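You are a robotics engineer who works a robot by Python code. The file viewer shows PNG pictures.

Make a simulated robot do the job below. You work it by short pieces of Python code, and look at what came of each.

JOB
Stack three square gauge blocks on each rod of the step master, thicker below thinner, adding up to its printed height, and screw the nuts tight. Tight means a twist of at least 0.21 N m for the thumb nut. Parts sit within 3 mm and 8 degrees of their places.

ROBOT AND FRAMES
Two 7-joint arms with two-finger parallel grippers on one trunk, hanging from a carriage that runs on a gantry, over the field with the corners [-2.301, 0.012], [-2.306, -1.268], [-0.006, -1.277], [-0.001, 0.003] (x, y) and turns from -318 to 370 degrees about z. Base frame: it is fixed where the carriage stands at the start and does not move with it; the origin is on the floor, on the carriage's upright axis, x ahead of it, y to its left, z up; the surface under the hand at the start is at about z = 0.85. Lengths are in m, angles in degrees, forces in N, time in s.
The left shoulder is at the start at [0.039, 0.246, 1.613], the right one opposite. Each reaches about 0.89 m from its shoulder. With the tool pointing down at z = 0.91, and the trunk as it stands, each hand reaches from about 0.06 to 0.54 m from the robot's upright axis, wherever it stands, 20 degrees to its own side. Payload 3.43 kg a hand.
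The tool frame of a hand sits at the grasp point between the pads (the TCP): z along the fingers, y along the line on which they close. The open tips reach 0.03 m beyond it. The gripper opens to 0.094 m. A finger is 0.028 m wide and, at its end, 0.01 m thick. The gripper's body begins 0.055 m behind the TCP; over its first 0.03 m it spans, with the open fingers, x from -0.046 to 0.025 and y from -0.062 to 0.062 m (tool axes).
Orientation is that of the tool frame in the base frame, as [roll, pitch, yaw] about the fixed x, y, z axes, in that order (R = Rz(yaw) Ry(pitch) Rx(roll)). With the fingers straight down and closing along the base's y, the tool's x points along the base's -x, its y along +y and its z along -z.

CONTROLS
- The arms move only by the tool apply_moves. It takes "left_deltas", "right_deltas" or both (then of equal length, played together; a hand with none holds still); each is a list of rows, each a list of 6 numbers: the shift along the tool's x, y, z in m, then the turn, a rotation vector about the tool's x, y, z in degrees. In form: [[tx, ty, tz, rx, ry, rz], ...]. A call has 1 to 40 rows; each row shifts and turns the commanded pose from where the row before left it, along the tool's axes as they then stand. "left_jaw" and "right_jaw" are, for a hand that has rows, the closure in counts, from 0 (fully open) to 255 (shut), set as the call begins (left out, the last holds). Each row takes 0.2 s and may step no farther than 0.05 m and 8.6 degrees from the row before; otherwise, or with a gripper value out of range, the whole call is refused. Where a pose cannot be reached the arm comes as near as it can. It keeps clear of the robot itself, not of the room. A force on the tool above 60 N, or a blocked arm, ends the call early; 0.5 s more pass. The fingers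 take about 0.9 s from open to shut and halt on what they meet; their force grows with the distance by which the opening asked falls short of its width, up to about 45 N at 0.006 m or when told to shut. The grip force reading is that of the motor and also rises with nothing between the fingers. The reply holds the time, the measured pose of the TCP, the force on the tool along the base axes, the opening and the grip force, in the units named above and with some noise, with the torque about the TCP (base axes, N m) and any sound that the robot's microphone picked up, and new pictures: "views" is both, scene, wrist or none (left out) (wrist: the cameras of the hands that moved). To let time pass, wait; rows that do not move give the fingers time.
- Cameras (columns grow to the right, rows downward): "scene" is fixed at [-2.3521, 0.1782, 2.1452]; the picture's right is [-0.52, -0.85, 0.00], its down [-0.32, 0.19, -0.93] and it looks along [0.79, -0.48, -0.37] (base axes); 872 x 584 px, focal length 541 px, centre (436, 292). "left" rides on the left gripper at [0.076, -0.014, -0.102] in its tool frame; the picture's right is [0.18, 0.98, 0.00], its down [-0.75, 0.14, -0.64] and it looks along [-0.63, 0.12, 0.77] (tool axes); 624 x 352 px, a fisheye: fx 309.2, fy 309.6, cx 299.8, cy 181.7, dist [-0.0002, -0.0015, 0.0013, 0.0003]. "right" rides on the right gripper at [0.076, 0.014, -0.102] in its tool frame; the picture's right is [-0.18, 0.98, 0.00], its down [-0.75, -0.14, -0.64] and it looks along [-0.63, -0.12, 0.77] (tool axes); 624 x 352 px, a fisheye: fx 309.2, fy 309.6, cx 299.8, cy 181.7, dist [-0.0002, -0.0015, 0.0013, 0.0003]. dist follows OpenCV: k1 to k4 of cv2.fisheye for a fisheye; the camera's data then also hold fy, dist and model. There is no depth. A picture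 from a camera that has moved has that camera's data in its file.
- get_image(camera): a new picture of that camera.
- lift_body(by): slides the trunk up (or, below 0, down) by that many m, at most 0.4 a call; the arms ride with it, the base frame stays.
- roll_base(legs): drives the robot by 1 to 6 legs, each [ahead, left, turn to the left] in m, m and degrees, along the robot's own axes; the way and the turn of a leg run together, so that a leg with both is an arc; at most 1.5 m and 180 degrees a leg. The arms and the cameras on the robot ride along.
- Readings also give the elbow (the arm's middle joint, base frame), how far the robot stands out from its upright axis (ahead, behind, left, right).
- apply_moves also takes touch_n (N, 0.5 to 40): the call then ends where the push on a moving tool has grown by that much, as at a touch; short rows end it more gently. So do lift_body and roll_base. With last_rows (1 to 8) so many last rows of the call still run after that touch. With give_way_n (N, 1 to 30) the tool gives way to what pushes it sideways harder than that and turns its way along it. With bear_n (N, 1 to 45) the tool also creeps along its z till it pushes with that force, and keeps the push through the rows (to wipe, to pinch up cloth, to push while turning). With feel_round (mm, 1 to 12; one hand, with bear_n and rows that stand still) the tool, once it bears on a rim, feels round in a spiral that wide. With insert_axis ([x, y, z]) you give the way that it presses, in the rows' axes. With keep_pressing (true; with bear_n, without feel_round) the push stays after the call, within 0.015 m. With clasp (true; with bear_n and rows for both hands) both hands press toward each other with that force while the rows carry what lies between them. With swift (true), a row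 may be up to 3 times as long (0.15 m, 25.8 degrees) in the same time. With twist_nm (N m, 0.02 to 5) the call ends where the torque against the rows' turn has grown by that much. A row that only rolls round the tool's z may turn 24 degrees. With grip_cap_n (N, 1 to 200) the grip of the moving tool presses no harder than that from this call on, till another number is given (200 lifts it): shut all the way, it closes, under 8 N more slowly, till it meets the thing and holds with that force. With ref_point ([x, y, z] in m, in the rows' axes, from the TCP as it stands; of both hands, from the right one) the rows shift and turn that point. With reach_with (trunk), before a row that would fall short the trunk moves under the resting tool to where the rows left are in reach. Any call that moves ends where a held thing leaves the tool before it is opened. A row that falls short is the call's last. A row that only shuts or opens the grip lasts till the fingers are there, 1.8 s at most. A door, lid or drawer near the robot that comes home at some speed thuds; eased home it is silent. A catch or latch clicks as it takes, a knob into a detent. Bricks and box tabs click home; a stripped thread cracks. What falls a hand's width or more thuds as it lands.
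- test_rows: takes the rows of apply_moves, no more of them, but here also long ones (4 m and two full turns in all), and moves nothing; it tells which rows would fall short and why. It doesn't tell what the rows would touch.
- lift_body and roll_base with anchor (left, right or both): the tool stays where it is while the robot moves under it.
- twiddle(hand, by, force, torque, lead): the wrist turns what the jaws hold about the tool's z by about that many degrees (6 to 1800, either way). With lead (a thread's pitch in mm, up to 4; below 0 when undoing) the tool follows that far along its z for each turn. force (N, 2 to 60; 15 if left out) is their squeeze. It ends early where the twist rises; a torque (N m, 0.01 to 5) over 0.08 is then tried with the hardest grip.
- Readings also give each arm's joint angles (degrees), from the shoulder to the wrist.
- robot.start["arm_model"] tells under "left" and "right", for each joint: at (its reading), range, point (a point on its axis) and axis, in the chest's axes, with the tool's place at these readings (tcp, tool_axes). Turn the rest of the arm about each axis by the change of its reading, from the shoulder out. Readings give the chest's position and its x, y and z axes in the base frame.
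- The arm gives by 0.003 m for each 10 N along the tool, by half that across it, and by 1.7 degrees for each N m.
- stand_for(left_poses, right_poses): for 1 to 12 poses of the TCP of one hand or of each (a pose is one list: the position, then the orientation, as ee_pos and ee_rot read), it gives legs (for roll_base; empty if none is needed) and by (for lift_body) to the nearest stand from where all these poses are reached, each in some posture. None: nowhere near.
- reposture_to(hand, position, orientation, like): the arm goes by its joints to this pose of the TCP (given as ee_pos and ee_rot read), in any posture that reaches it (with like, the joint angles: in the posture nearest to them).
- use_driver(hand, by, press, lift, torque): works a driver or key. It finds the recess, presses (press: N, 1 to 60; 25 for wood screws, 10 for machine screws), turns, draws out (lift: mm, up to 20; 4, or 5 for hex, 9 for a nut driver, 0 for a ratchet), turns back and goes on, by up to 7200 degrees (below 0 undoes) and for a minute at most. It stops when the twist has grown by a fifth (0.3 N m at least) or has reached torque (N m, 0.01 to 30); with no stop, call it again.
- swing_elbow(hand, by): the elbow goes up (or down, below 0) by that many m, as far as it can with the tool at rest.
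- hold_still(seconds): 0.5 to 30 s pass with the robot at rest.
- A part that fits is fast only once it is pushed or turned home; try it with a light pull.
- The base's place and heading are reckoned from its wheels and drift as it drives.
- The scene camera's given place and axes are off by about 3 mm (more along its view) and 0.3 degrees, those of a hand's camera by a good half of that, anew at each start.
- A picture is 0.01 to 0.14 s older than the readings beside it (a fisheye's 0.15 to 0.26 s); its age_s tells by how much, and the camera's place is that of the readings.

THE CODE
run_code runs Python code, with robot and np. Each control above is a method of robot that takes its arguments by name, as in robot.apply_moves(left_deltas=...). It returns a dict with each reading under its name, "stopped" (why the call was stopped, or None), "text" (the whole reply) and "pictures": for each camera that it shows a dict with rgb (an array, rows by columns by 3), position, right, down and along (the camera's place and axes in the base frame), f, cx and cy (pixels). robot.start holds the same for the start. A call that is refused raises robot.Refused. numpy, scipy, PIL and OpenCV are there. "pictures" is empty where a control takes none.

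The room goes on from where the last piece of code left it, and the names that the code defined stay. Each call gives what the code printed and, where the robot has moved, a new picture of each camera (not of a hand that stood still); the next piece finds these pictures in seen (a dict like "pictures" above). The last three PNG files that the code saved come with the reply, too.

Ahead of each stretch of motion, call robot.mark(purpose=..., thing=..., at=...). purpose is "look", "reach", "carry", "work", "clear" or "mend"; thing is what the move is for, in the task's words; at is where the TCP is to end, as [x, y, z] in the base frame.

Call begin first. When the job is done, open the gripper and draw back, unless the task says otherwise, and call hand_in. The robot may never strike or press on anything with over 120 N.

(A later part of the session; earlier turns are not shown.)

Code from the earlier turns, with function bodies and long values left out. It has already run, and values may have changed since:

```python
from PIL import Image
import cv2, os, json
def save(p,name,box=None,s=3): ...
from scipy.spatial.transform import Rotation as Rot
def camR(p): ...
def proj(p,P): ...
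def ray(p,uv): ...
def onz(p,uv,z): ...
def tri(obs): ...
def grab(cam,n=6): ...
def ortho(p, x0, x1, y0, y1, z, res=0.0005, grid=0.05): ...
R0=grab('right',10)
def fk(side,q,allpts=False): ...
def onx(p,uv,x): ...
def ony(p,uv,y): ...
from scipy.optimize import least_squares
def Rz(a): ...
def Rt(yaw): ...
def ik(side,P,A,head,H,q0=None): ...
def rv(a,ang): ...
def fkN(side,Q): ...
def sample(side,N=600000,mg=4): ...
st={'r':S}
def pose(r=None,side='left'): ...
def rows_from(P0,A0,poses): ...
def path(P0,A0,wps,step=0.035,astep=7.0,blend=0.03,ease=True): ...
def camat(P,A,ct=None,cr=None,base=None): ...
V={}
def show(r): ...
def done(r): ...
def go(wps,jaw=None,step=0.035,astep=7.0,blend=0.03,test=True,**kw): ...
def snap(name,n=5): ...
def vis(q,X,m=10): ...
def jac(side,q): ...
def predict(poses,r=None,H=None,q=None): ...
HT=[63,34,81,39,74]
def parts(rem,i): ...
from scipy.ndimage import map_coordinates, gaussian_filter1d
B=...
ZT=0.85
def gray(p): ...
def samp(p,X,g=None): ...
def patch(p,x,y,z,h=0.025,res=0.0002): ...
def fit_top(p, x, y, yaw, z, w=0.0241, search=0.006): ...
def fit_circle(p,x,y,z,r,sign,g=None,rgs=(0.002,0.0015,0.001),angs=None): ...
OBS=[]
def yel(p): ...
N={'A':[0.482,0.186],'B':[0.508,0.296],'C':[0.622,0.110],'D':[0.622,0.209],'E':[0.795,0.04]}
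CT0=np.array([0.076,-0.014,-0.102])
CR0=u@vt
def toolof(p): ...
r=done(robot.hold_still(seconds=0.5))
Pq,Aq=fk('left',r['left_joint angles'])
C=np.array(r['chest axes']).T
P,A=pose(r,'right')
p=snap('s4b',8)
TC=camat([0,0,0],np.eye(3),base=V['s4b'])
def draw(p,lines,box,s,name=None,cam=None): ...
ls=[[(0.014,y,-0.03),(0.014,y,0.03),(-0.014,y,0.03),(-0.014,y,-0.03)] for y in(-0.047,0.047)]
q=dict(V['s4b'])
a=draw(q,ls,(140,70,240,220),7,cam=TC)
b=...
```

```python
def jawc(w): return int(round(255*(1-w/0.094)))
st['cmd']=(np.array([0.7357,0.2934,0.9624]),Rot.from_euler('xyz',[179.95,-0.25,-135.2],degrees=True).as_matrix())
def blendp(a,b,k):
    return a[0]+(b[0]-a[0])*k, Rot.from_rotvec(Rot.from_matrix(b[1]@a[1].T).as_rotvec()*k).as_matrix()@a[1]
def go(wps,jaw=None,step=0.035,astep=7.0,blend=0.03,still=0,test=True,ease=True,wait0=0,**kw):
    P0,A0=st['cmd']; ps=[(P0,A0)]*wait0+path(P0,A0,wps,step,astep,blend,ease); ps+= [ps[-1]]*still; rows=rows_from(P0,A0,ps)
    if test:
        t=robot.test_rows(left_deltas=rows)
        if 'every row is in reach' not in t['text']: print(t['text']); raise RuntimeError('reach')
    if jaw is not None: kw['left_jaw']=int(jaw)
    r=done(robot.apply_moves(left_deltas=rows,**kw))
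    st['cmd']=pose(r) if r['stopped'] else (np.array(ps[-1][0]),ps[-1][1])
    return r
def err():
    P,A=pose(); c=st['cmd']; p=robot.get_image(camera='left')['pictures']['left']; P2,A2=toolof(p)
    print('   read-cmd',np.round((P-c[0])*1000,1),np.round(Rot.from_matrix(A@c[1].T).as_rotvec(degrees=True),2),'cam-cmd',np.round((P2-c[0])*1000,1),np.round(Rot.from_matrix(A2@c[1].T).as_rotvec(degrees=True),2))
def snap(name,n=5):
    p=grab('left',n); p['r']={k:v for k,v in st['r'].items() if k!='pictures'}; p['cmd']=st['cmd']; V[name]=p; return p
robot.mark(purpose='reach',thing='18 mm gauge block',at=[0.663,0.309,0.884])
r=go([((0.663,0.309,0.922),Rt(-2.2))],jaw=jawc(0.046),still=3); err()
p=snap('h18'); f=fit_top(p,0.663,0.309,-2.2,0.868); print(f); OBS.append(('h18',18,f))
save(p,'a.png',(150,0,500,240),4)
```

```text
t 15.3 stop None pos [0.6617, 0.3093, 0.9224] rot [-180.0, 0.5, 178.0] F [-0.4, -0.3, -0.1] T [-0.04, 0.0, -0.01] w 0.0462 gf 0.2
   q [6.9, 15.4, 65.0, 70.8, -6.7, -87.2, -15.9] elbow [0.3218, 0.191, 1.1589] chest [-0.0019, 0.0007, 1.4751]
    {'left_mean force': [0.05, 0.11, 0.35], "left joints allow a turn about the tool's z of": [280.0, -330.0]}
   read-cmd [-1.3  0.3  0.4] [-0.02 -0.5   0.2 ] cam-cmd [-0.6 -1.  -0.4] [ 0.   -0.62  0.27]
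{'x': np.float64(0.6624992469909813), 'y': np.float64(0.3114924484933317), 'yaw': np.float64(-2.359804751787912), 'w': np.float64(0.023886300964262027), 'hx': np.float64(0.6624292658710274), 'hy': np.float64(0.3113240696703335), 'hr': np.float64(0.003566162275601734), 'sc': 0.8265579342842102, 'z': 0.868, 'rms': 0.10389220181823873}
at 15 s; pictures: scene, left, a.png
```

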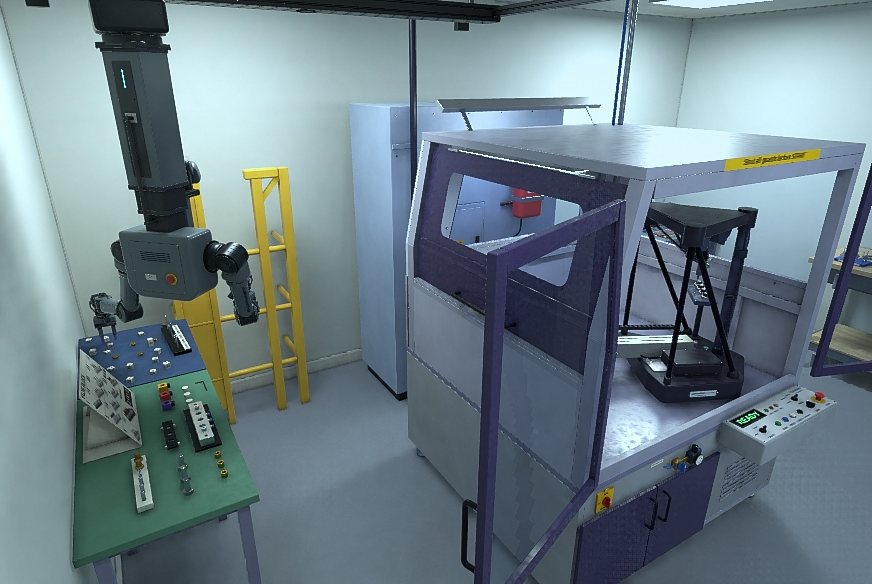

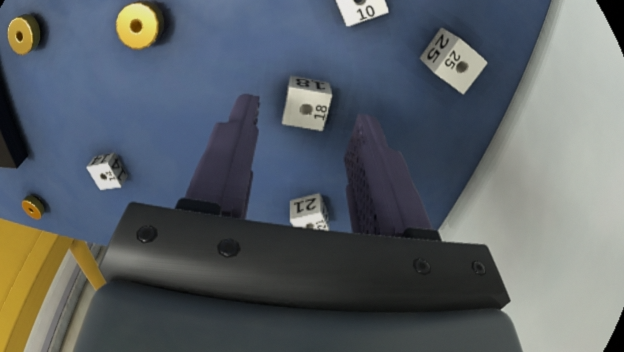

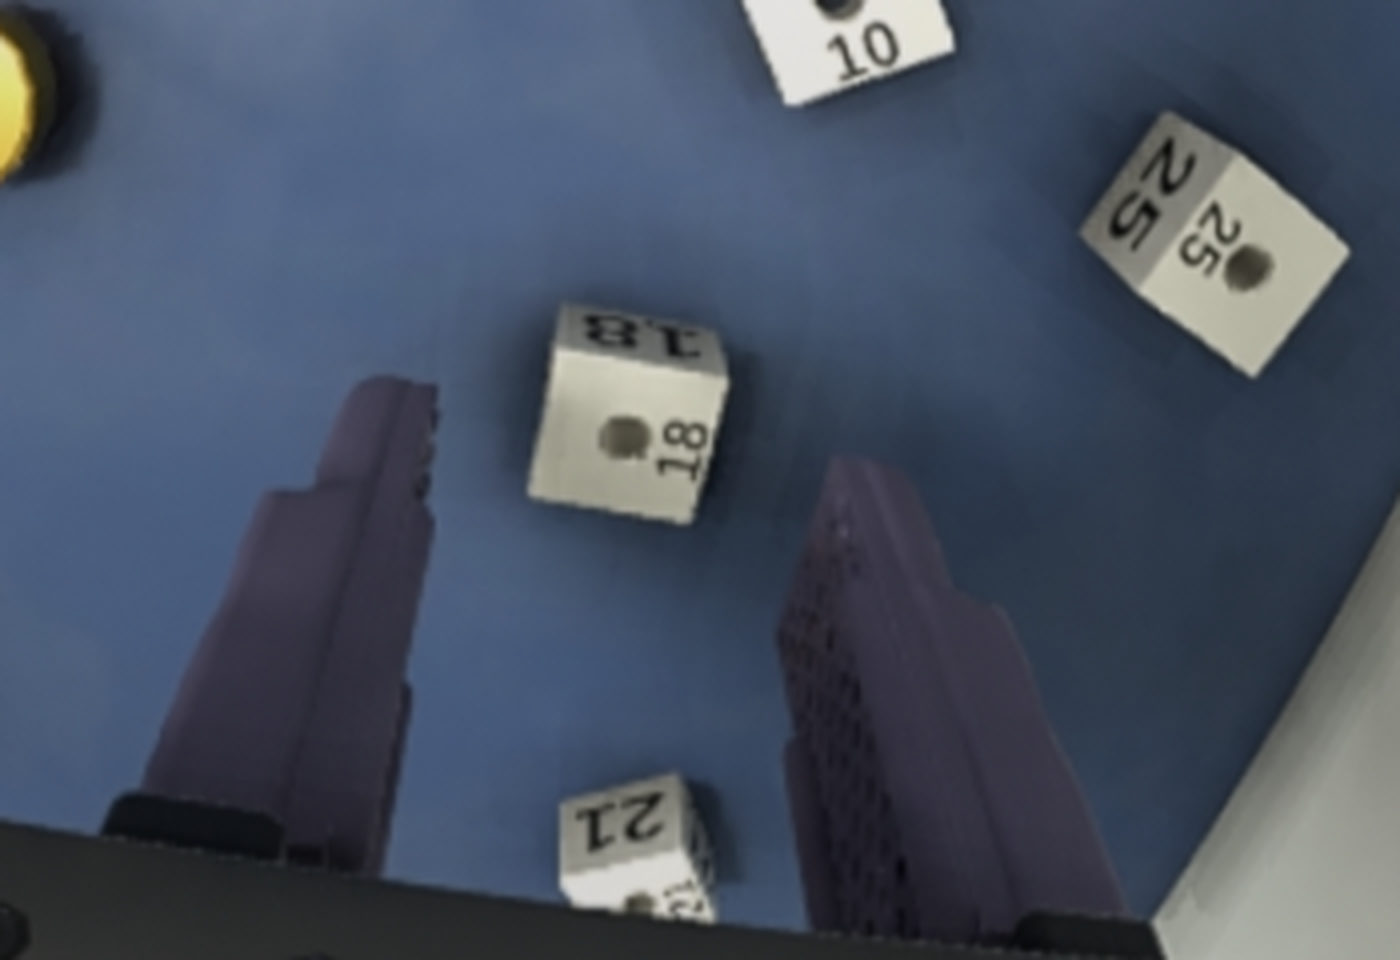

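```python
def rebase(k=0.6):
    p=robot.get_image(camera='left')['pictures']['left']
    m=blendp(pose(),toolof(p),0.35); st['cmd']=blendp(st['cmd'],m,k)
def shut(n=1,**kw):
    return done(robot.apply_moves(left_deltas=[[0]*6]*n,left_jaw=255,**kw))
rebase()
r=go([((0.6627,0.3097,0.884),Rt(-2.3))],step=0.015); err()
r=shut(1); err()
p=snap('g18'); save(p,'a.png',(200,40,420,240),5)
print(fit_top(p,0.663,0.3115,-2.2,0.868))
```

```text
t 16.6 stop None pos [0.663, 0.3102, 0.8844] rot [179.7, 0.0, 177.7] F [0.5, 1.0, -0.7] T [0.02, 0.0, -0.03] w 0.0462 gf 0.0
   q [7.1, 17.4, 63.6, 62.2, -6.2, -80.7, -15.9] elbow [0.3314, 0.1976, 1.1632] chest [-0.0018, 0.0007, 1.4751]
    {"left joints allow a turn about the tool's z of": [280.0, -320.0]}
   read-cmd [0.3 0.5 0.4] [ 0.3  -0.01 -0.  ] cam-cmd [-0.3  0.5 -0.1] [ 0.21 -0.16 -0.05]
t 17.7 stop None pos [0.6628, 0.31, 0.8839] rot [179.7, 0.0, 177.7] F [-0.4, -0.1, 0.1] T [0.02, -0.01, -0.03] w 0.0235 gf 45.1
   q [7.1, 17.4, 63.6, 62.1, -6.2, -80.7, -15.9] elbow [0.33, 0.197, 1.1607] chest [-0.0018, 0.0007, 1.4751]
    {'left_mean force': [0.0, 0.06, 0.16], "left joints allow a turn about the tool's z of": [280.0, -320.0]}
   read-cmd [ 0.1  0.3 -0.1] [ 0.3  -0.01 -0.  ] cam-cmd [-0.5  0.3 -0.7] [ 0.18 -0.15 -0.04]
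{'x': np.float64(0.6617910577711961), 'y': np.float64(0.31156467964939843), 'yaw': np.float64(-2.4477867599671472), 'w': np.float64(0.02394986968406588), 'hx': np.float64(0.6617652382616819), 'hy': np.float64(0.3116721466360335), 'hr': np.float64(0.003156864093924749), 'sc': 0.42157918214797974, 'z': 0.868, 'rms': 0.10406489075774107}
at 18 s; pictures: scene, left, a.png
```

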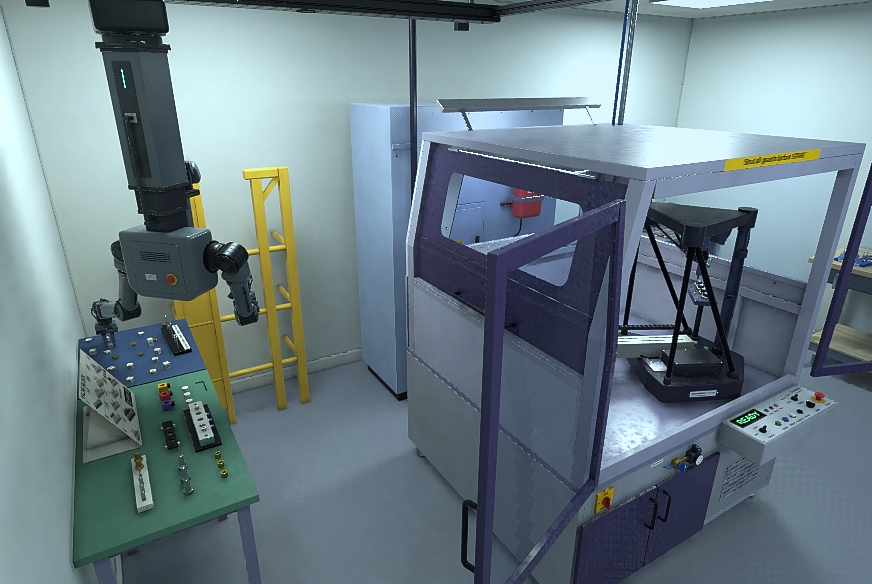

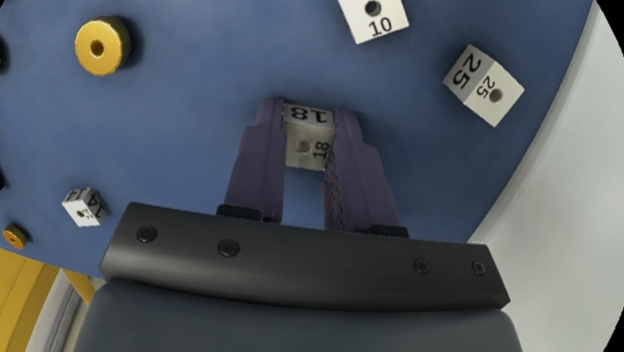

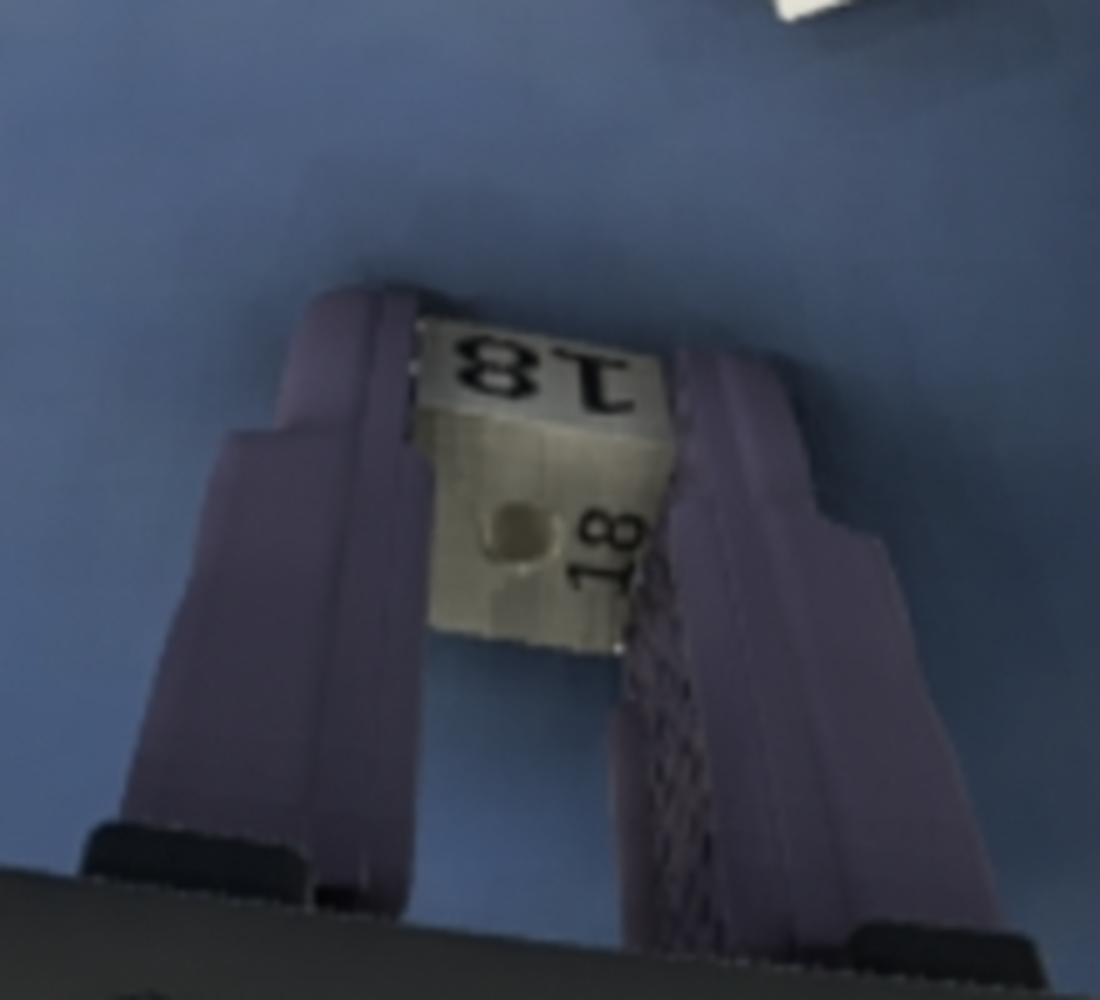

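```python
PY=3.4
robot.mark(purpose='carry',thing='18 mm gauge block to the 39 mm rod',at=[0.628,0.028,0.904])
r=go([((0.6627,0.305,0.925),Rt(-2.3)),((0.635,0.12,0.988),Rt(2)),((0.628,0.028,0.99),Rt(PY))],still=3); err()
p=snap('r18'); save(p,'a.png',(200,0,420,240),5)
```

```text
t 20.6 stop None pos [0.6286, 0.0272, 0.9905] rot [-179.9, -0.2, -176.5] F [0.3, 0.4, -0.3] T [-0.01, 0.04, -0.03] w 0.0235 gf 45.3
   q [7.3, 5.0, 27.8, 91.9, 6.0, -100.9, 14.6] elbow [0.2843, 0.1247, 1.1429] chest [-0.0019, 0.0006, 1.4751]
    {'left_mean force': [0.03, -0.14, -0.89], "left joints allow a turn about the tool's z of": [30.0, -210.0]}
   read-cmd [ 0.6 -0.8  0.5] [-0.11  0.19  0.1 ] cam-cmd [-0.  -1.2 -1. ] [-0.01  0.12  0.1 ]
at 21 s; pictures: scene, left, a.png
```

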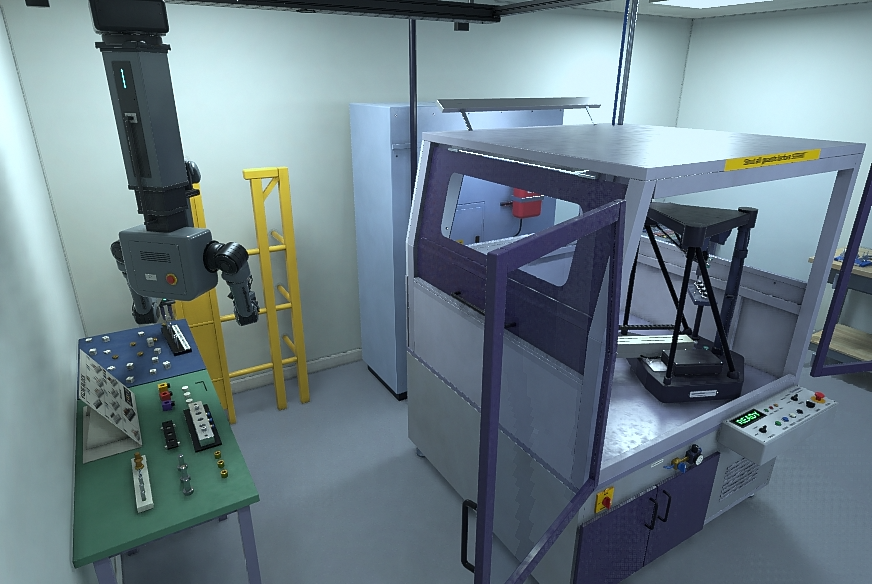

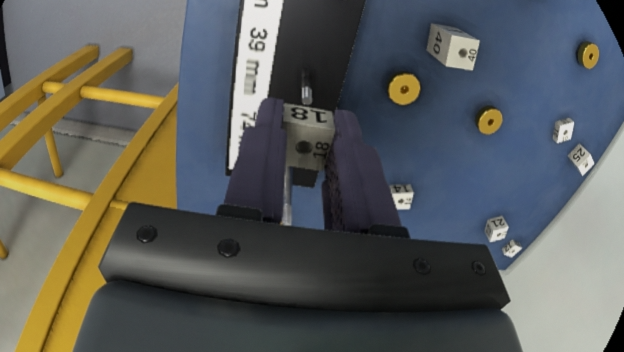

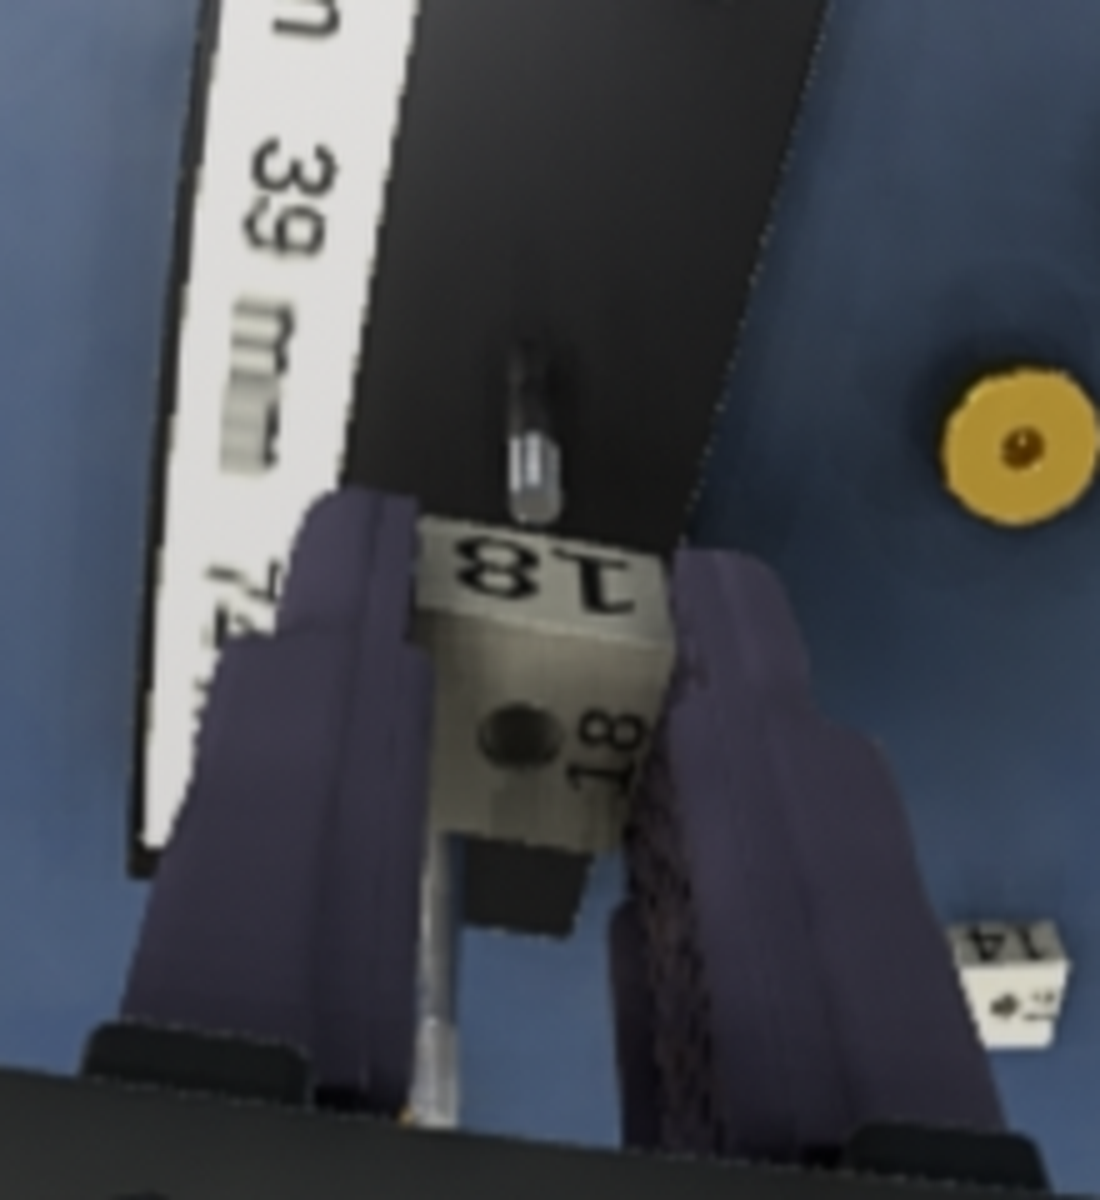

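```python
def crop(p,u,v,h=14,s=12,gam=0.7):
    u0,v0=int(u)-h,int(v)-h; a=np.pad(p['rgb'],((40,40),(40,40),(0,0)))[v0+40:v0+40+2*h,u0+40:u0+40+2*h]
    a=((a/255.)**gam*255).astype(np.uint8); im=np.array(Image.fromarray(a).resize((2*h*s,2*h*s),Image.BICUBIC))
    for k in range(2*h):
        if (u0+k)%5==0: cv2.line(im,(k*s+s//2,0),(k*s+s//2,8),(255,0,0)); cv2.putText(im,str(u0+k),(k*s-6,20),0,0.35,(255,255,0))
        if (v0+k)%5==0: cv2.line(im,(0,k*s+s//2),(8,k*s+s//2),(255,0,0)); cv2.putText(im,str(v0+k),(10,k*s+10),0,0.35,(255,255,0))
    return im
V['R0']=R0
L=[('r18',307,96),('s3',295,152),('s3',312,98),('s0',84,141),('s0',106,166),('R0',309,50),('R0',324,117),('R0',332,145),('R0',342,196),('R0',294,6),('s1',34,120),('s1',30,160)]
ims=[crop(V[n],u,v) for n,u,v in L]
save(np.vstack([np.hstack(ims[i:i+4]) for i in(0,4,8)]),'a.png',s=1)
```

```text
at 21 s; pictures: a.png
```

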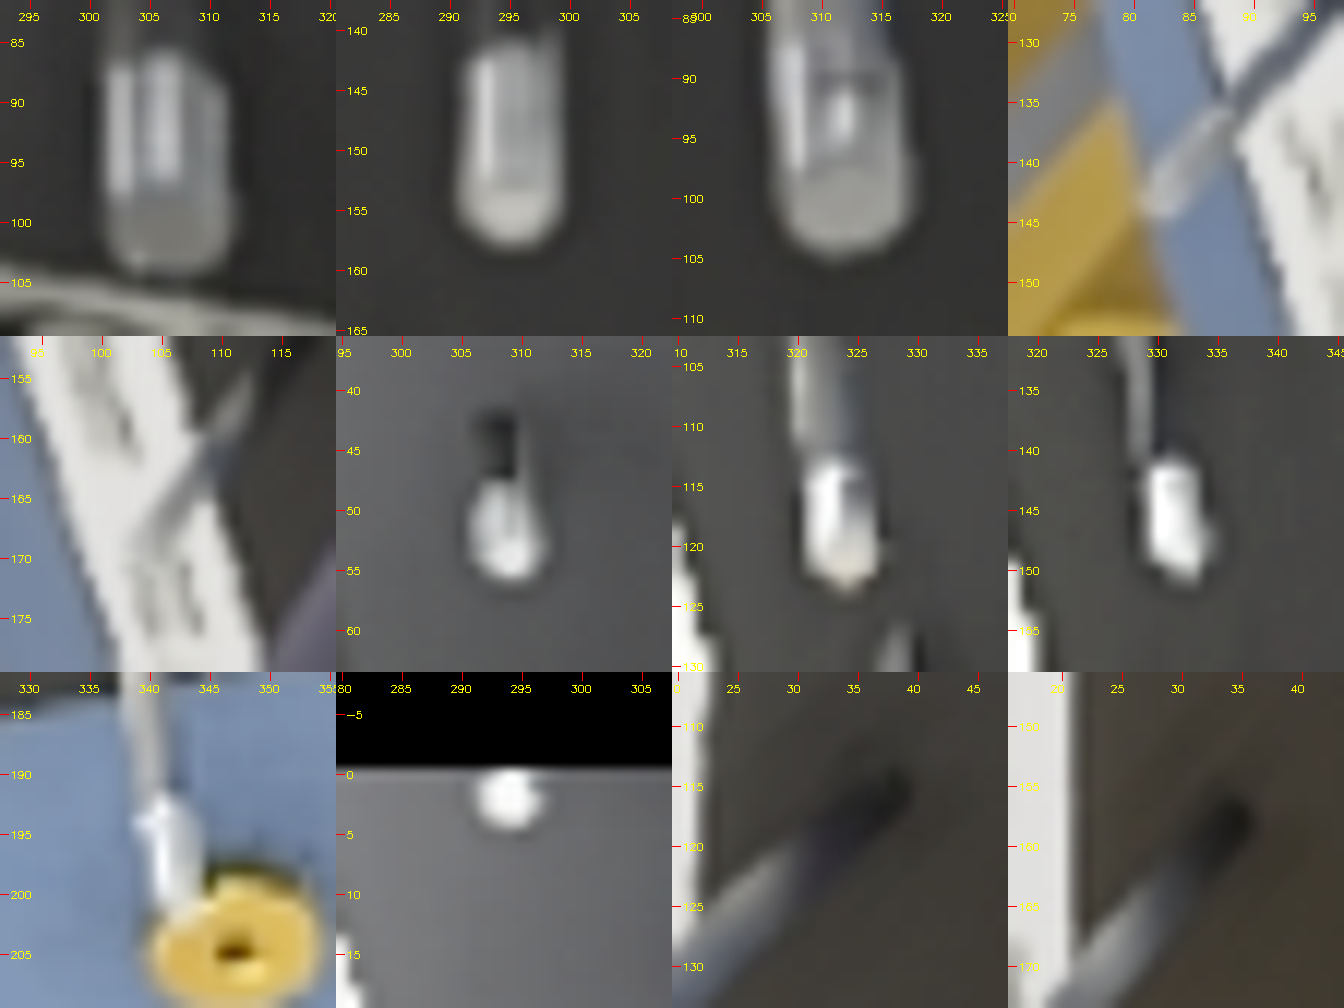

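```python
B.update({30:[0.2712,0.0889,21.2],16:[0.2504,0.1503,-9.1],19:[0.2203,0.2467,-29.9],24:[0.362,0.1298,-7.9],22:[0.360,0.2385,-16.7],9:[0.396,0.317,32],40:[0.5724,0.1306,13.7],14:[0.7376,0.1627,12.9],18:[0.662,0.311,-2.3],10:[0.5966,0.3276,33],25:[0.616,0.3874,-18.4],21:[0.7545,0.3285,28],12:[0.7923,0.4039,-10.2]})
N.update({'A':[0.483,0.186],'B':[0.509,0.296],'C':[0.624,0.112],'D':[0.624,0.211]})
FEAT=[]  # view, kind, id, sub, uv, sigma
def corners(x,y,yaw,z,w=0.0241): return np.array([np.array([x,y,z])+Rz(yaw+90*k)@[w/2,w/2,0] for k in range(4)])
def addblock(n,b,sig=0.3):
    p=V[n]; f=fit_top(p,*B[b],ZT+b/1000)
    if f is None or f['sc']<0.7 or abs(f['w']-0.0241)>0.0012: print('skip',n,b,f and (round(f['sc'],2),round(f['w'],4))); return
    for k,uv in enumerate(proj(p,corners(f['x'],f['y'],f['yaw'],f['z'],f['w']))): FEAT.append((n,'b',b,k,uv,sig*1.6))
def addnut(n,k,sig=0.3):
    p=V[n]; o=fit_circle(p,*N[k],0.86,0.014,-1,yel(p),rgs=(0.005,0.003,0.0015)); h=fit_circle(p,o[0],o[1],0.86,0.003,1,yel(p))
    print(n,k,np.round(o,4),np.round(h,4))
    if abs(o[2]-0.014)<0.0007: FEAT.append((n,'n',k,0,proj(p,[(o[0]+h[0])/2,(o[1]+h[1])/2,0.86]),sig))
for n,bs,ns in [('s0',[30,22,9,24],'AB'),('s1',[30,16,19,22,23,24],''),('s2',[30,24,22,9,10,25],'B'),('s3',[40,14,18,10,25],'ABCD'),('s4b',[18,21,25,12,10],''),('h18',[18,25,14],'CDE'),('g18',[25,14],'DE'),('r18',[40,10,25,21],'BCD'),('R0',[23,10,25,18,21,12],'ABCDE')]:
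    for b in bs: addblock(n,b)
    for k in ns: addnut(n,k)
for n,i,uv,s in [('r18',3,(306.6,100.6),.3),('s3',3,(295,155.2),.3),('s3',2,(311.3,100.8),.3),('s0',0,(82.3,142.8),.5),('s0',1,(103.5,169.5),.8),('R0',0,(294,2),.5),('R0',1,(309.2,53.6),.5),('R0',2,(324,121.4),.5),('R0',3,(332,149),.5),('R0',4,(342.7,201),.7)]:
    FEAT.append((n,'r',i,0,np.array(uv),s))
PRI={'s0':(.4,.1),'s1':(1.5,.3),'s2':(.7,.15),'s3':(1.5,.3),'R0':(2,.25)}
def BA(FEAT,verbose=True):
    vs=sorted({f[0] for f in FEAT}); bs=sorted({f[2] for f in FEAT if f[1]=='b'}); ns=sorted({f[2] for f in FEAT if f[1]=='n'})
    x0=np.r_[np.zeros(6),np.zeros(3),850,10,[422.9,15.1,68.5,3.4,884],np.zeros(6*len(vs)),np.array([[B[b][0]*1e3,B[b][1]*1e3,B[b][2]] for b in bs]).ravel(),np.array([N[k] for k in ns]).ravel()*1e3]
    iv=16; ib=iv+6*len(vs); inn=ib+3*len(bs)
    def cam(x,n):
        p=V[n]; P,A=np.array(p['position']),camR(p).T; j=iv+6*vs.index(n)
        if n!='R0':
            Pt,At=toolof(p)
            if n not in('s0','s1','s2','s3'): Pt,At=blendp((Pt,At),pose(p['r']),0.5)
            P=Pt+At@(CT0+x[0:3]/1e3); A=At@Rot.from_rotvec(x[3:6],degrees=True).as_matrix()@CR0.T
        A=Rot.from_rotvec(x[j+3:j+6],degrees=True).as_matrix()@A; P=P+x[j:j+3]/1e3
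        if n in('s0','s1','R0'): P=Rz(x[8])@P+[x[6]/1e3,x[7]/1e3,0]; A=Rz(x[8])@A
        q={k:p[k] for k in('f','fy','cx','cy','dist','model','rgb')}; q['position']=P; q['right'],q['down'],q['along']=A.T; return q
    def pt(x,f):
        if f[1]=='b': j=ib+3*bs.index(f[2]); return corners(x[j]/1e3,x[j+1]/1e3,x[j+2],(x[9]+f[2])/1e3)[f[3]]
        if f[1]=='n': j=inn+2*ns.index(f[2]); return np.array([x[j],x[j+1],x[9]+x[10]])/1e3
        a=np.radians(x[14]); return np.array([x[11]+f[2]*x[13]*np.cos(a),x[12]+f[2]*x[13]*np.sin(a),x[15]+HT[f[2]]])/1e3
    def res(x):
        cs={n:cam(x,n) for n in vs}; r=[]
        for n in vs:
            F=[f for f in FEAT if f[0]==n]; r.append(((proj(cs[n],np.array([pt(x,f) for f in F]))-np.array([f[4] for f in F]))/np.array([f[5] for f in F])[:,None]).ravel())
        r.append(x[0:3]/1.7); r.append(x[3:6]/0.2); r.append(x[6:9]/[2,2,0.4])
        for i,n in enumerate(vs):
            a,b=PRI.get(n,(.45,.1)); r.append(x[iv+6*i:iv+6*i+6]/[a,a,a,b,b,b])
        return np.concatenate(r)
    s=least_squares(res,x0,loss='soft_l1'); x=s.x; sd=np.sqrt(np.diag(np.linalg.inv(s.jac.T@s.jac)))
    print('rms',np.sqrt(np.mean(s.fun**2))); print('mount',np.round(x[:6],2),np.round(sd[:6],2)); print('turn',np.round(x[6:9],2)); print('ZT,nut',np.round(x[9:11],2),np.round(sd[9:11],2)); print('rods',np.round(x[11:16],2),np.round(sd[11:16],2))
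    if verbose:
        for i,n in enumerate(vs): print(n,np.round(x[iv+6*i:iv+6*i+6],2))
        for f in FEAT:
            if f[1]=='r': print(f[:3],np.round(proj(cam(x,f[0]),pt(x,f))-f[4],2))
    return dict(x=x,cam={n:cam(x,n) for n in vs},B={b:[x[ib+3*i]/1e3,x[ib+3*i+1]/1e3,x[ib+3*i+2]] for i,b in enumerate(bs)},N={k:x[inn+2*i:inn+2*i+2]/1e3 for i,k in enumerate(ns)},rods=[pt(x,(0,'r',i)) for i in range(5)])
ba=BA(FEAT); print({b:np.round(v,4).tolist() for b,v in ba['B'].items()},ba['N'],np.round(ba['rods'],4))
```

```text
s0 A [0.483  0.1858 0.014 ] [0.4831 0.1858 0.0028]
s0 B [0.5094 0.2958 0.0142] [0.5093 0.2952 0.0026]
s2 B [0.5115 0.3002 0.014 ] [0.5118 0.2999 0.0029]
s3 A [0.4829 0.1878 0.0139] [0.4829 0.1878 0.0033]
s3 B [0.5087 0.2975 0.014 ] [0.5087 0.2975 0.003 ]
s3 C [0.6243 0.1129 0.014 ] [0.6243 0.1127 0.0033]
s3 D [0.6241 0.2118 0.0139] [0.6243 0.2115 0.0031]
h18 C [0.6233 0.1099 0.0138] [0.6232 0.1098 0.0036]
h18 D [0.6234 0.2097 0.0135] [0.6233 0.2095 0.0041]
h18 E [0.8035 0.0408 0.0136] [0.8044 0.0399 0.0029]
g18 D [0.6235 0.2102 0.0139] [0.6231 0.21   0.0039]
g18 E [0.7981 0.0384 0.0096] [0.7971 0.0405 0.0025]
r18 B [0.5075 0.2996 0.0139] [0.5077 0.2995 0.0032]
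r18 C [0.6226 0.1141 0.0139] [0.6226 0.114  0.0037]
r18 D [0.6228 0.2128 0.0139] [0.6229 0.2131 0.0034]
R0 A [0.4812 0.1858 0.0138] [0.4811 0.1856 0.0034]
R0 B [0.5073 0.2955 0.0138] [0.5073 0.295  0.0031]
R0 C [0.6223 0.11   0.0137] [0.6224 0.1099 0.0032]
R0 D [0.6224 0.2091 0.0138] [0.6226 0.2092 0.003 ]
R0 E [0.7979 0.0402 0.0117] [0.801  0.0404 0.0032]
rms 0.3855362357149791
mount [-0.59 -1.2  -0.56 -0.02 -0.08 -0.05] [0.82 0.85 1.49 0.07 0.1  0.1 ]
turn [1.3  0.73 0.03]
ZT,nut [849.83  13.97] [1.55 0.29]
rods [424.63  17.33  67.96   3.57 886.7 ] [1.05 1.03 0.25 0.17 1.77]
R0 [ 0.93  1.48 -0.77  0.1  -0.09 -0.07]
g18 [-0.19 -0.65 -0.1  -0.05  0.01 -0.02]
h18 [ 0.02 -0.16 -0.03 -0.02  0.    0.02]
r18 [ 0.03  0.13  0.12  0.02 -0.02  0.  ]
s0 [-0.01 -0.02 -0.05 -0.    0.01  0.02]
s1 [ 0.3   0.03  0.6   0.07 -0.04 -0.31]
s2 [ 0.43  0.38 -0.06  0.   -0.    0.01]
s3 [-0.75  1.72 -0.01  0.1   0.09 -0.22]
s4b [-0.02  0.13  0.08  0.05  0.01  0.04]
('r18', 'r', 3) [0.05 0.16]
('s3', 'r', 3) [-0.23 -0.11]
('s3', 'r', 2) [ 0.12 -0.08]
('s0', 'r', 0) [-0.12  0.12]
('s0', 'r', 1) [0.22 0.21]
('R0', 'r', 0) [-0.04  0.01]
('R0', 'r', 1) [-0.17  0.25]
('R0', 'r', 2) [ 0.03 -0.09]
('R0', 'r', 3) [ 0.04 -0.27]
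('R0', 'r', 4) [-0.03  0.17]
{9: [0.3986, 0.3174, 31.8417], 10: [0.5979, 0.328, 33.2425], 12: [0.7942, 0.4052, -10.1881], 14: [0.7386, 0.1638, 16.253], 16: [0.2539, 0.1505, -9.457], 18: [0.6634, 0.3109, -2.225], 19: [0.224, 0.2477, -30.1692], 21: [0.7562, 0.329, 28.0398], 22: [0.3625, 0.2386, -16.6373], 23: [0.4644, 0.1109, -30.5775], 24: [0.3635, 0.1295, -7.8943], 25: [0.6173, 0.3884, -18.428], 30: [0.2739, 0.0883, 21.1282], 40: [0.5731, 0.132, 13.3207]} {'A': array([0.48323086, 0.18695256]), 'B': array([0.50912525, 0.29573198]), 'C': array([0.62303656, 0.11231579]), 'D': array([0.62322162, 0.21032022]), 'E': array([0.80084543, 0.04392232])} [[0.4246 0.0173 0.9497]
 [0.4925 0.0216 0.9207]
 [0.5603 0.0258 0.9677]
 [0.6281 0.03   0.9257]
 [0.696  0.0343 0.9607]]
at 21 s; pictures: none, as the robot has not moved
```

```python
MT=ba['x'][:6].copy(); ZT=ba['x'][9]/1e3; ROD=np.array(ba['rods']); PY=ba['x'][14]
yaw14=B[14][2]; B.update(ba['B']); B[14][2]=yaw14; N.update({k:list(v) for k,v in ba['N'].items()})
CT1=CT0+MT[:3]/1e3; CR1=(Rot.from_rotvec(MT[3:6],degrees=True).as_matrix()@CR0.T).T
def tpose(p): return blendp(toolof(p),pose(p['r']),0.5)
def cal(p,PA=None):
    P,A=PA or tpose(p); q={k:p[k] for k in('f','fy','cx','cy','dist','model','rgb')}; q=camat(P,A,CT1,CR1,q); return q
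def edge(q,c,nrm,tan,sign,half=0.008,rg=0.002,n=13,g=None):
    ts=np.arange(-rg,rg+1e-9,0.00005); ss=np.linspace(-half,half,n)
    I=samp(q,np.array(c)+np.array(nrm)*ts[None,:,None]+np.array(tan)*ss[:,None,None],g)
    G=gaussian_filter1d(I,5,axis=1,order=1); G=abs(G) if sign==0 else sign*G
    i=G.argmax(1); return np.median(ts[i]),np.std(ts[i]),ts[G.mean(0).argmax()]
def inhand(p,t,ztop,tilt=0,show=None):
    """block centre relative to the TCP, in a frame where the tool is Rt(0) (leaned by tilt); ztop: top face above TCP"""
    A=Rot.from_euler('y',tilt,degrees=True).as_matrix()@Rt(0); q=cal(p,(np.zeros(3),A))
    hx,hy,hr=fit_circle(q,0,0,ztop,0.0033,1); g=q['rgb'][...,0].astype(float)
    fb=edge(q,[hx-0.01205,hy,ztop-t/1e3],[1,0,0],[0,1,0],1,g=g); tb=edge(q,[hx+0.01205,hy,ztop],[1,0,0],[0,1,0],0,half=0.006,g=g); ft=edge(q,[hx-0.01205,hy,ztop],[1,0,0],[0,1,0],0,rg=0.001,g=g)
    print('   hole %.2f %.2f r %.2f | x by front-bottom %.2f, front-top %.2f, back-top %.2f'%(hx*1e3,hy*1e3,hr*1e3,(hx+fb[2])*1e3,(hx+ft[2])*1e3,(hx+tb[2])*1e3))
    return dict(hx=hx,hy=hy,fb=hx+fb[2],ft=hx+ft[2],tb=hx+tb[2],q=q)
def circ(c,r): return [np.array(c)+r*np.array([np.cos(a),np.sin(a),0]) for a in np.linspace(0,2*np.pi,25)]
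zt=ZT+0.018-tpose(V['g18'])[0][2]; print(zt)
for n in('g18','r18'): h=inhand(V[n],18,zt)
q=cal(V['r18']); Xr=onz(q,(306.6,100.6),ROD[3][2]); P,A=tpose(V['r18']); print(Xr,P,Rz(-PY)@(Xr-P)*1e3)
c=corners(h['hx'],h['hy'],0,zt); cb=corners(h['hx'],h['hy'],0,zt-0.018)
a=draw(V['r18'],[np.r_[c,c[:1]],cb[1:3],circ([h['hx'],h['hy'],zt],0.0033)],(270,70,350,180),10,cam=h['q'])
b=draw(V['r18'],[circ(Xr,0.003),circ(Xr-[0,0,0.017],0.003),circ([Xr[0],Xr[1],0.87],0.003)],(270,55,350,165),10,cam=q)
save(np.hstack([a,b]),'a.png',s=1)
```

```text
-0.015794925190931064
   hole 0.96 0.67 r 3.18 | x by front-bottom 1.41, front-top 1.01, back-top 1.01
   hole 1.43 0.92 r 3.83 | x by front-bottom 1.38, front-top 1.83, back-top 1.08
[0.62789057 0.02977502 0.92570415] [0.62829579 0.0269959  0.98977025] [ -0.23114322   2.79897702 -64.06609624]
at 21 s; pictures: a.png
```

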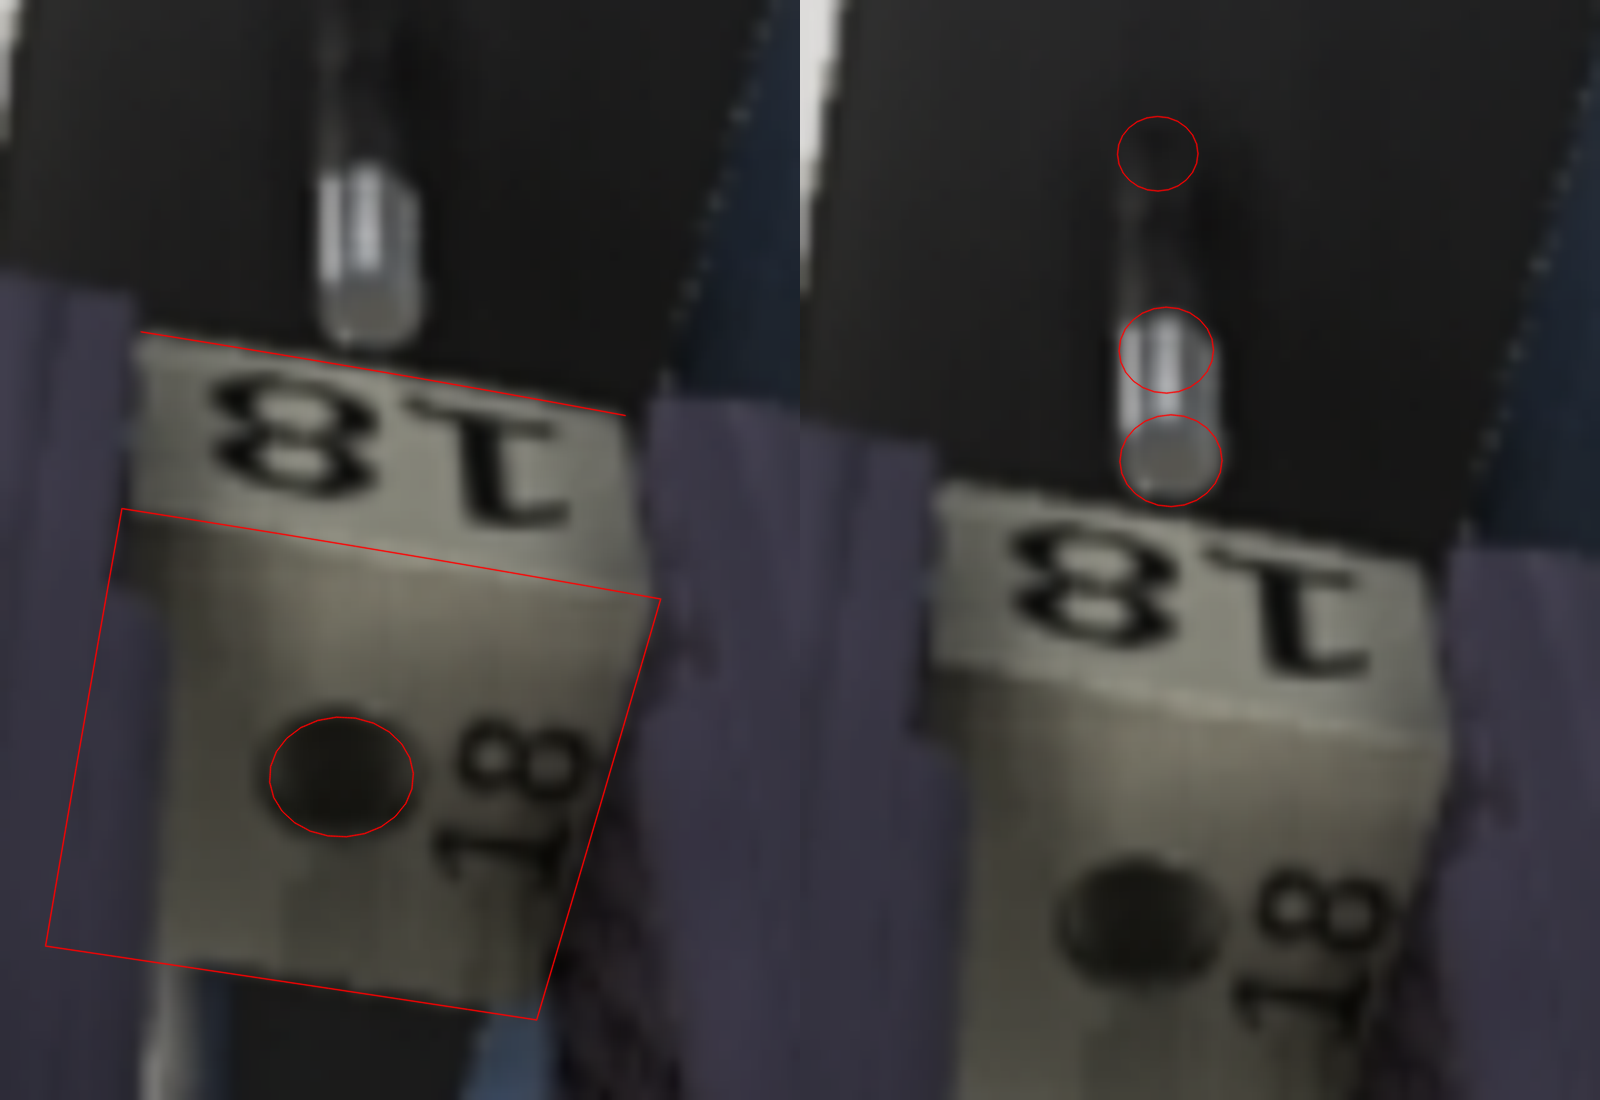

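```python
def run(ps,jaw=None,test=True,**kw):
    rows=rows_from(*st['cmd'],ps)
    if test:
        t=robot.test_rows(left_deltas=rows)
        if 'every row is in reach' not in t['text']: print(t['text']); raise RuntimeError('reach')
    if jaw is not None: kw['left_jaw']=int(jaw)
    r=done(robot.apply_moves(left_deltas=rows,**kw))
    st['cmd']=pose(r) if r['stopped'] else (np.array(ps[-1][0]),ps[-1][1]); return r
def thread(dxy,ztip,zseat,touch=4,A1=None,over=0.003):
    """ztip, zseat: TCP heights where the block meets the rod tip and its seat"""
    P0,A0=st['cmd']; A1=A0 if A1 is None else A1; xy=P0[:2]+dxy; zs=[]
    z1=ztip+0.004
    ps=[(np.r_[P0[:2]+dxy*k,P0[2]+(z1-P0[2])*m],blendp((P0,A0),(P0,A1),k)[1]) for k,m in((0.6,0.25),(1,0.55),(1,1))]
    zs=list(np.arange(z1-0.002,ztip-0.0031,-0.002)); z2=zseat+0.004
    if zs[-1]-z2>0.002: zs+=list(np.linspace(zs[-1],z2,int(np.ceil((zs[-1]-z2)/0.015))+1)[1:])
    zs+=list(np.arange(zs[-1]-0.0015,zseat-over-1e-6,-0.0015))
    r=run(ps+[(np.r_[xy,z],A1) for z in zs],touch_n=touch)
    print('   height over seat %.1f mm, over tip contact %.1f mm'%((r['left_ee_pos'][2]-zseat)*1e3,(r['left_ee_pos'][2]-ztip)*1e3)); return r
ZP=ZT+0.02
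d=(Rz(PY)@np.array([-0.0015,0.002,0]))[:2]
r=thread(d,ROD[3][2]+0.0338,ZP+0.0338); print(r['text'])
```

```text
t 25.5 stop stopped in row 14 (left hand): the force on the tool changed by as much as was asked; the commanded pose now lies on the row's line, as far along as the tool got pos [0.627, 0.0295, 0.9065] rot [-179.9, -0.2, -176.6] F [-0.7, 0.2, 0.4] T [-0.02, 0.01, 0.02] w 0.0235 gf 45.3
   q [7.8, 3.9, 29.2, 78.7, 5.7, -87.6, 13.6] elbow [0.2782, 0.1195, 1.1432] chest [-0.0018, 0.0007, 1.4751]
    {"left joints allow a turn about the tool's z of": [300.0, -300.0], 'stopped in row 14 (left hand)': "the force on the tool changed by as much as was asked; the commanded pose now lies on the row's line, as far along as the tool got"}
   height over seat 2.9 mm, over tip contact -53.0 mm
t: 25.5
left_ee_pos: [0.627, 0.0295, 0.9065]
left_ee_rot: [-179.9, -0.2, -176.6]
left_wrist_force: [-0.7, 0.2, 0.4]
left_torque: [-0.02, 0.01, 0.02]
left_grip_width: 0.0235
left_finger_force: 45.3
left_joint angles: [7.8, 3.9, 29.2, 78.7, 5.7, -87.6, 13.6]
left_elbow: [0.2782, 0.1195, 1.1432]
right_ee_pos: [0.3349, -0.3212, 1.0364]
right_ee_rot: [180.0, 0.0, 134.7]
right_wrist_force: [0.0, -0.1, -1.9]
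right_torque: [0.04, 0.01, 0.02]
right_grip_width: 0.094
right_finger_force: 0.0
right_joint angles: [19.4, -7.1, -38.6, 84.6, 25.5, -105.6, 14.0]
right_elbow: [-0.0118, -0.254, 1.1663]
left joints allow a turn about the tool's z of: [300.0, -300.0]
trunk travel left (down, up): [-0.626, 0.155]
robot x, y, heading: [-0.002, -0.0008, -45.3]
stands out: [0.511, 0.094, 0.521, 0.31]
chest position: [-0.0018, 0.0007, 1.4751]
chest axes: [[0.7038, -0.7104, 0.0], [0.7104, 0.7038, 0.0], [0.0, 0.0, 1.0]]
stopped in row 14 (left hand): the force on the tool changed by as much as was asked; the commanded pose now lies on the row's line, as far along as the tool got
at 26 s; pictures: scene, left
```

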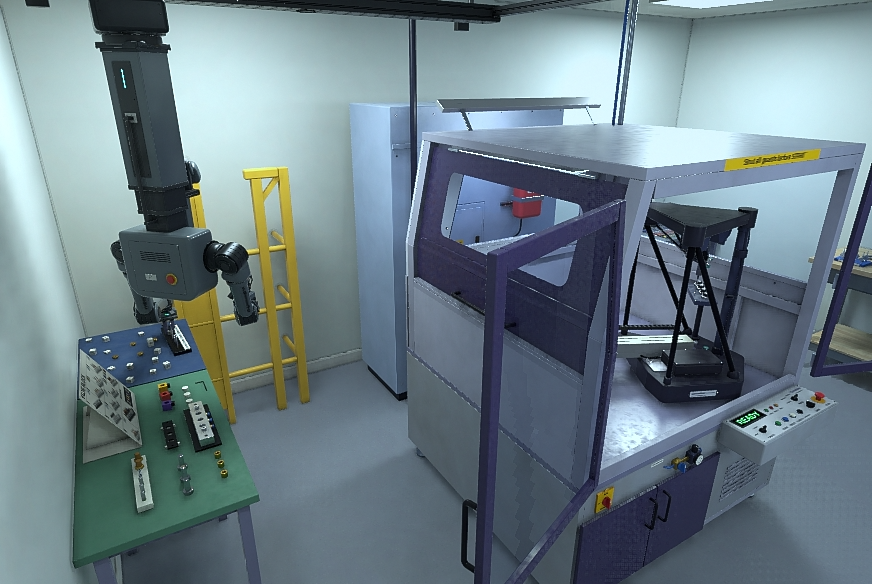

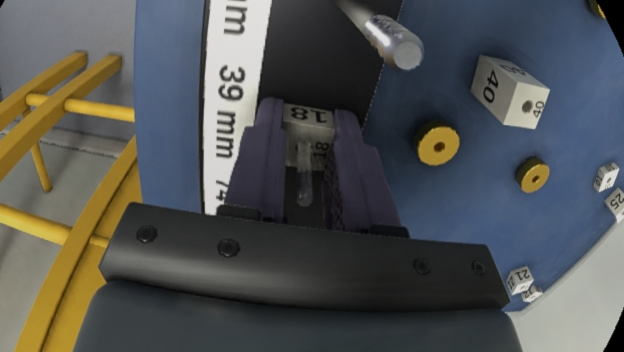

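```python
p=snap('p18'); ZP=0.8725
TIPS={40:0.019,30:0.013,25:0.008,24:0.007,23:0.006,22:0.006,21:0.005,19:0.004,18:0.004,16:0.003,14:0.0025,12:0.002,10:0.002,9:0.0018,8:0.0018}
def gpose(b,yaw=None):
    x,y,yw=B[b]; yw=yw if yaw is None else yaw
    return np.array([x,y,ZT+TIPS[b]+0.03])-Rz(yw)@[0,0.0008,0],Rt(yw)
def up(P,dz): return np.array(P)+[0,0,dz]
def atz(P,z): return np.array([P[0],P[1],z])
def plan(wps,step=0.035,astep=7.0,blend=0.025,slow_end=0.02,start=None):
    """rounded path whose last slow_end metres are taken in shorter rows"""
    P0,A0=start or st['cmd']; ps=path(P0,A0,wps,step,astep,blend)
    if slow_end and len(ps)>2:
        (Pa,Aa),(Pb,Ab)=ps[-2],ps[-1]; ps.insert(-1,(Pa+(Pb-Pa)*0.7,Ab))
    return ps
def check(ps):
    o=predict(ps); E=np.array([a[1] for a in o]); Q=np.array([a[0] for a in o])
    print('   elbow ymax %.3f zmin %.3f, q6min %.0f, q5 %.0f..%.0f, q4 %.0f..%.0f, err %.4f'%(E[:,1].max(),E[:,2].min(),Q[:,5].min(),Q[:,4].min(),Q[:,4].max(),Q[:,3].min(),Q[:,3].max(),max(a[2] for a in o)),'|',robot.test_rows(left_deltas=rows_from(*st['cmd'],ps))['text'])
P0,A0=st['cmd']; G,GA=gpose(40)
ps=[st['cmd']]+plan([(atz(P0,0.985),A0),(np.array([0.605,0.09,0.985]),Rt(8)),(atz(G,0.965),GA),(G,GA)],blend=0.02)
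print(np.round([a[0] for a in ps],3))
check(ps); check(ps+path(G,GA,[(atz(G,1.0),GA),(np.array([0.563,0.025,1.047]),Rt(PY))]))
```

```text
[[0.627 0.03  0.906]
 [0.627 0.029 0.923]
 [0.627 0.029 0.956]
 [0.624 0.037 0.981]
 [0.614 0.065 0.985]
 [0.601 0.094 0.982]
 [0.583 0.119 0.971]
 [0.574 0.131 0.948]
 [0.573 0.131 0.915]
 [0.573 0.131 0.904]
 [0.573 0.131 0.899]]
   elbow ymax 0.150 zmin 1.135, q6min -101, q5 6..8, q4 78..101, err 0.0000 | every row is in reach
   elbow ymax 0.155 zmin 1.135, q6min -111, q5 6..8, q4 78..111, err 0.0000 | every row is in reach
at 26 s; pictures: scene
```

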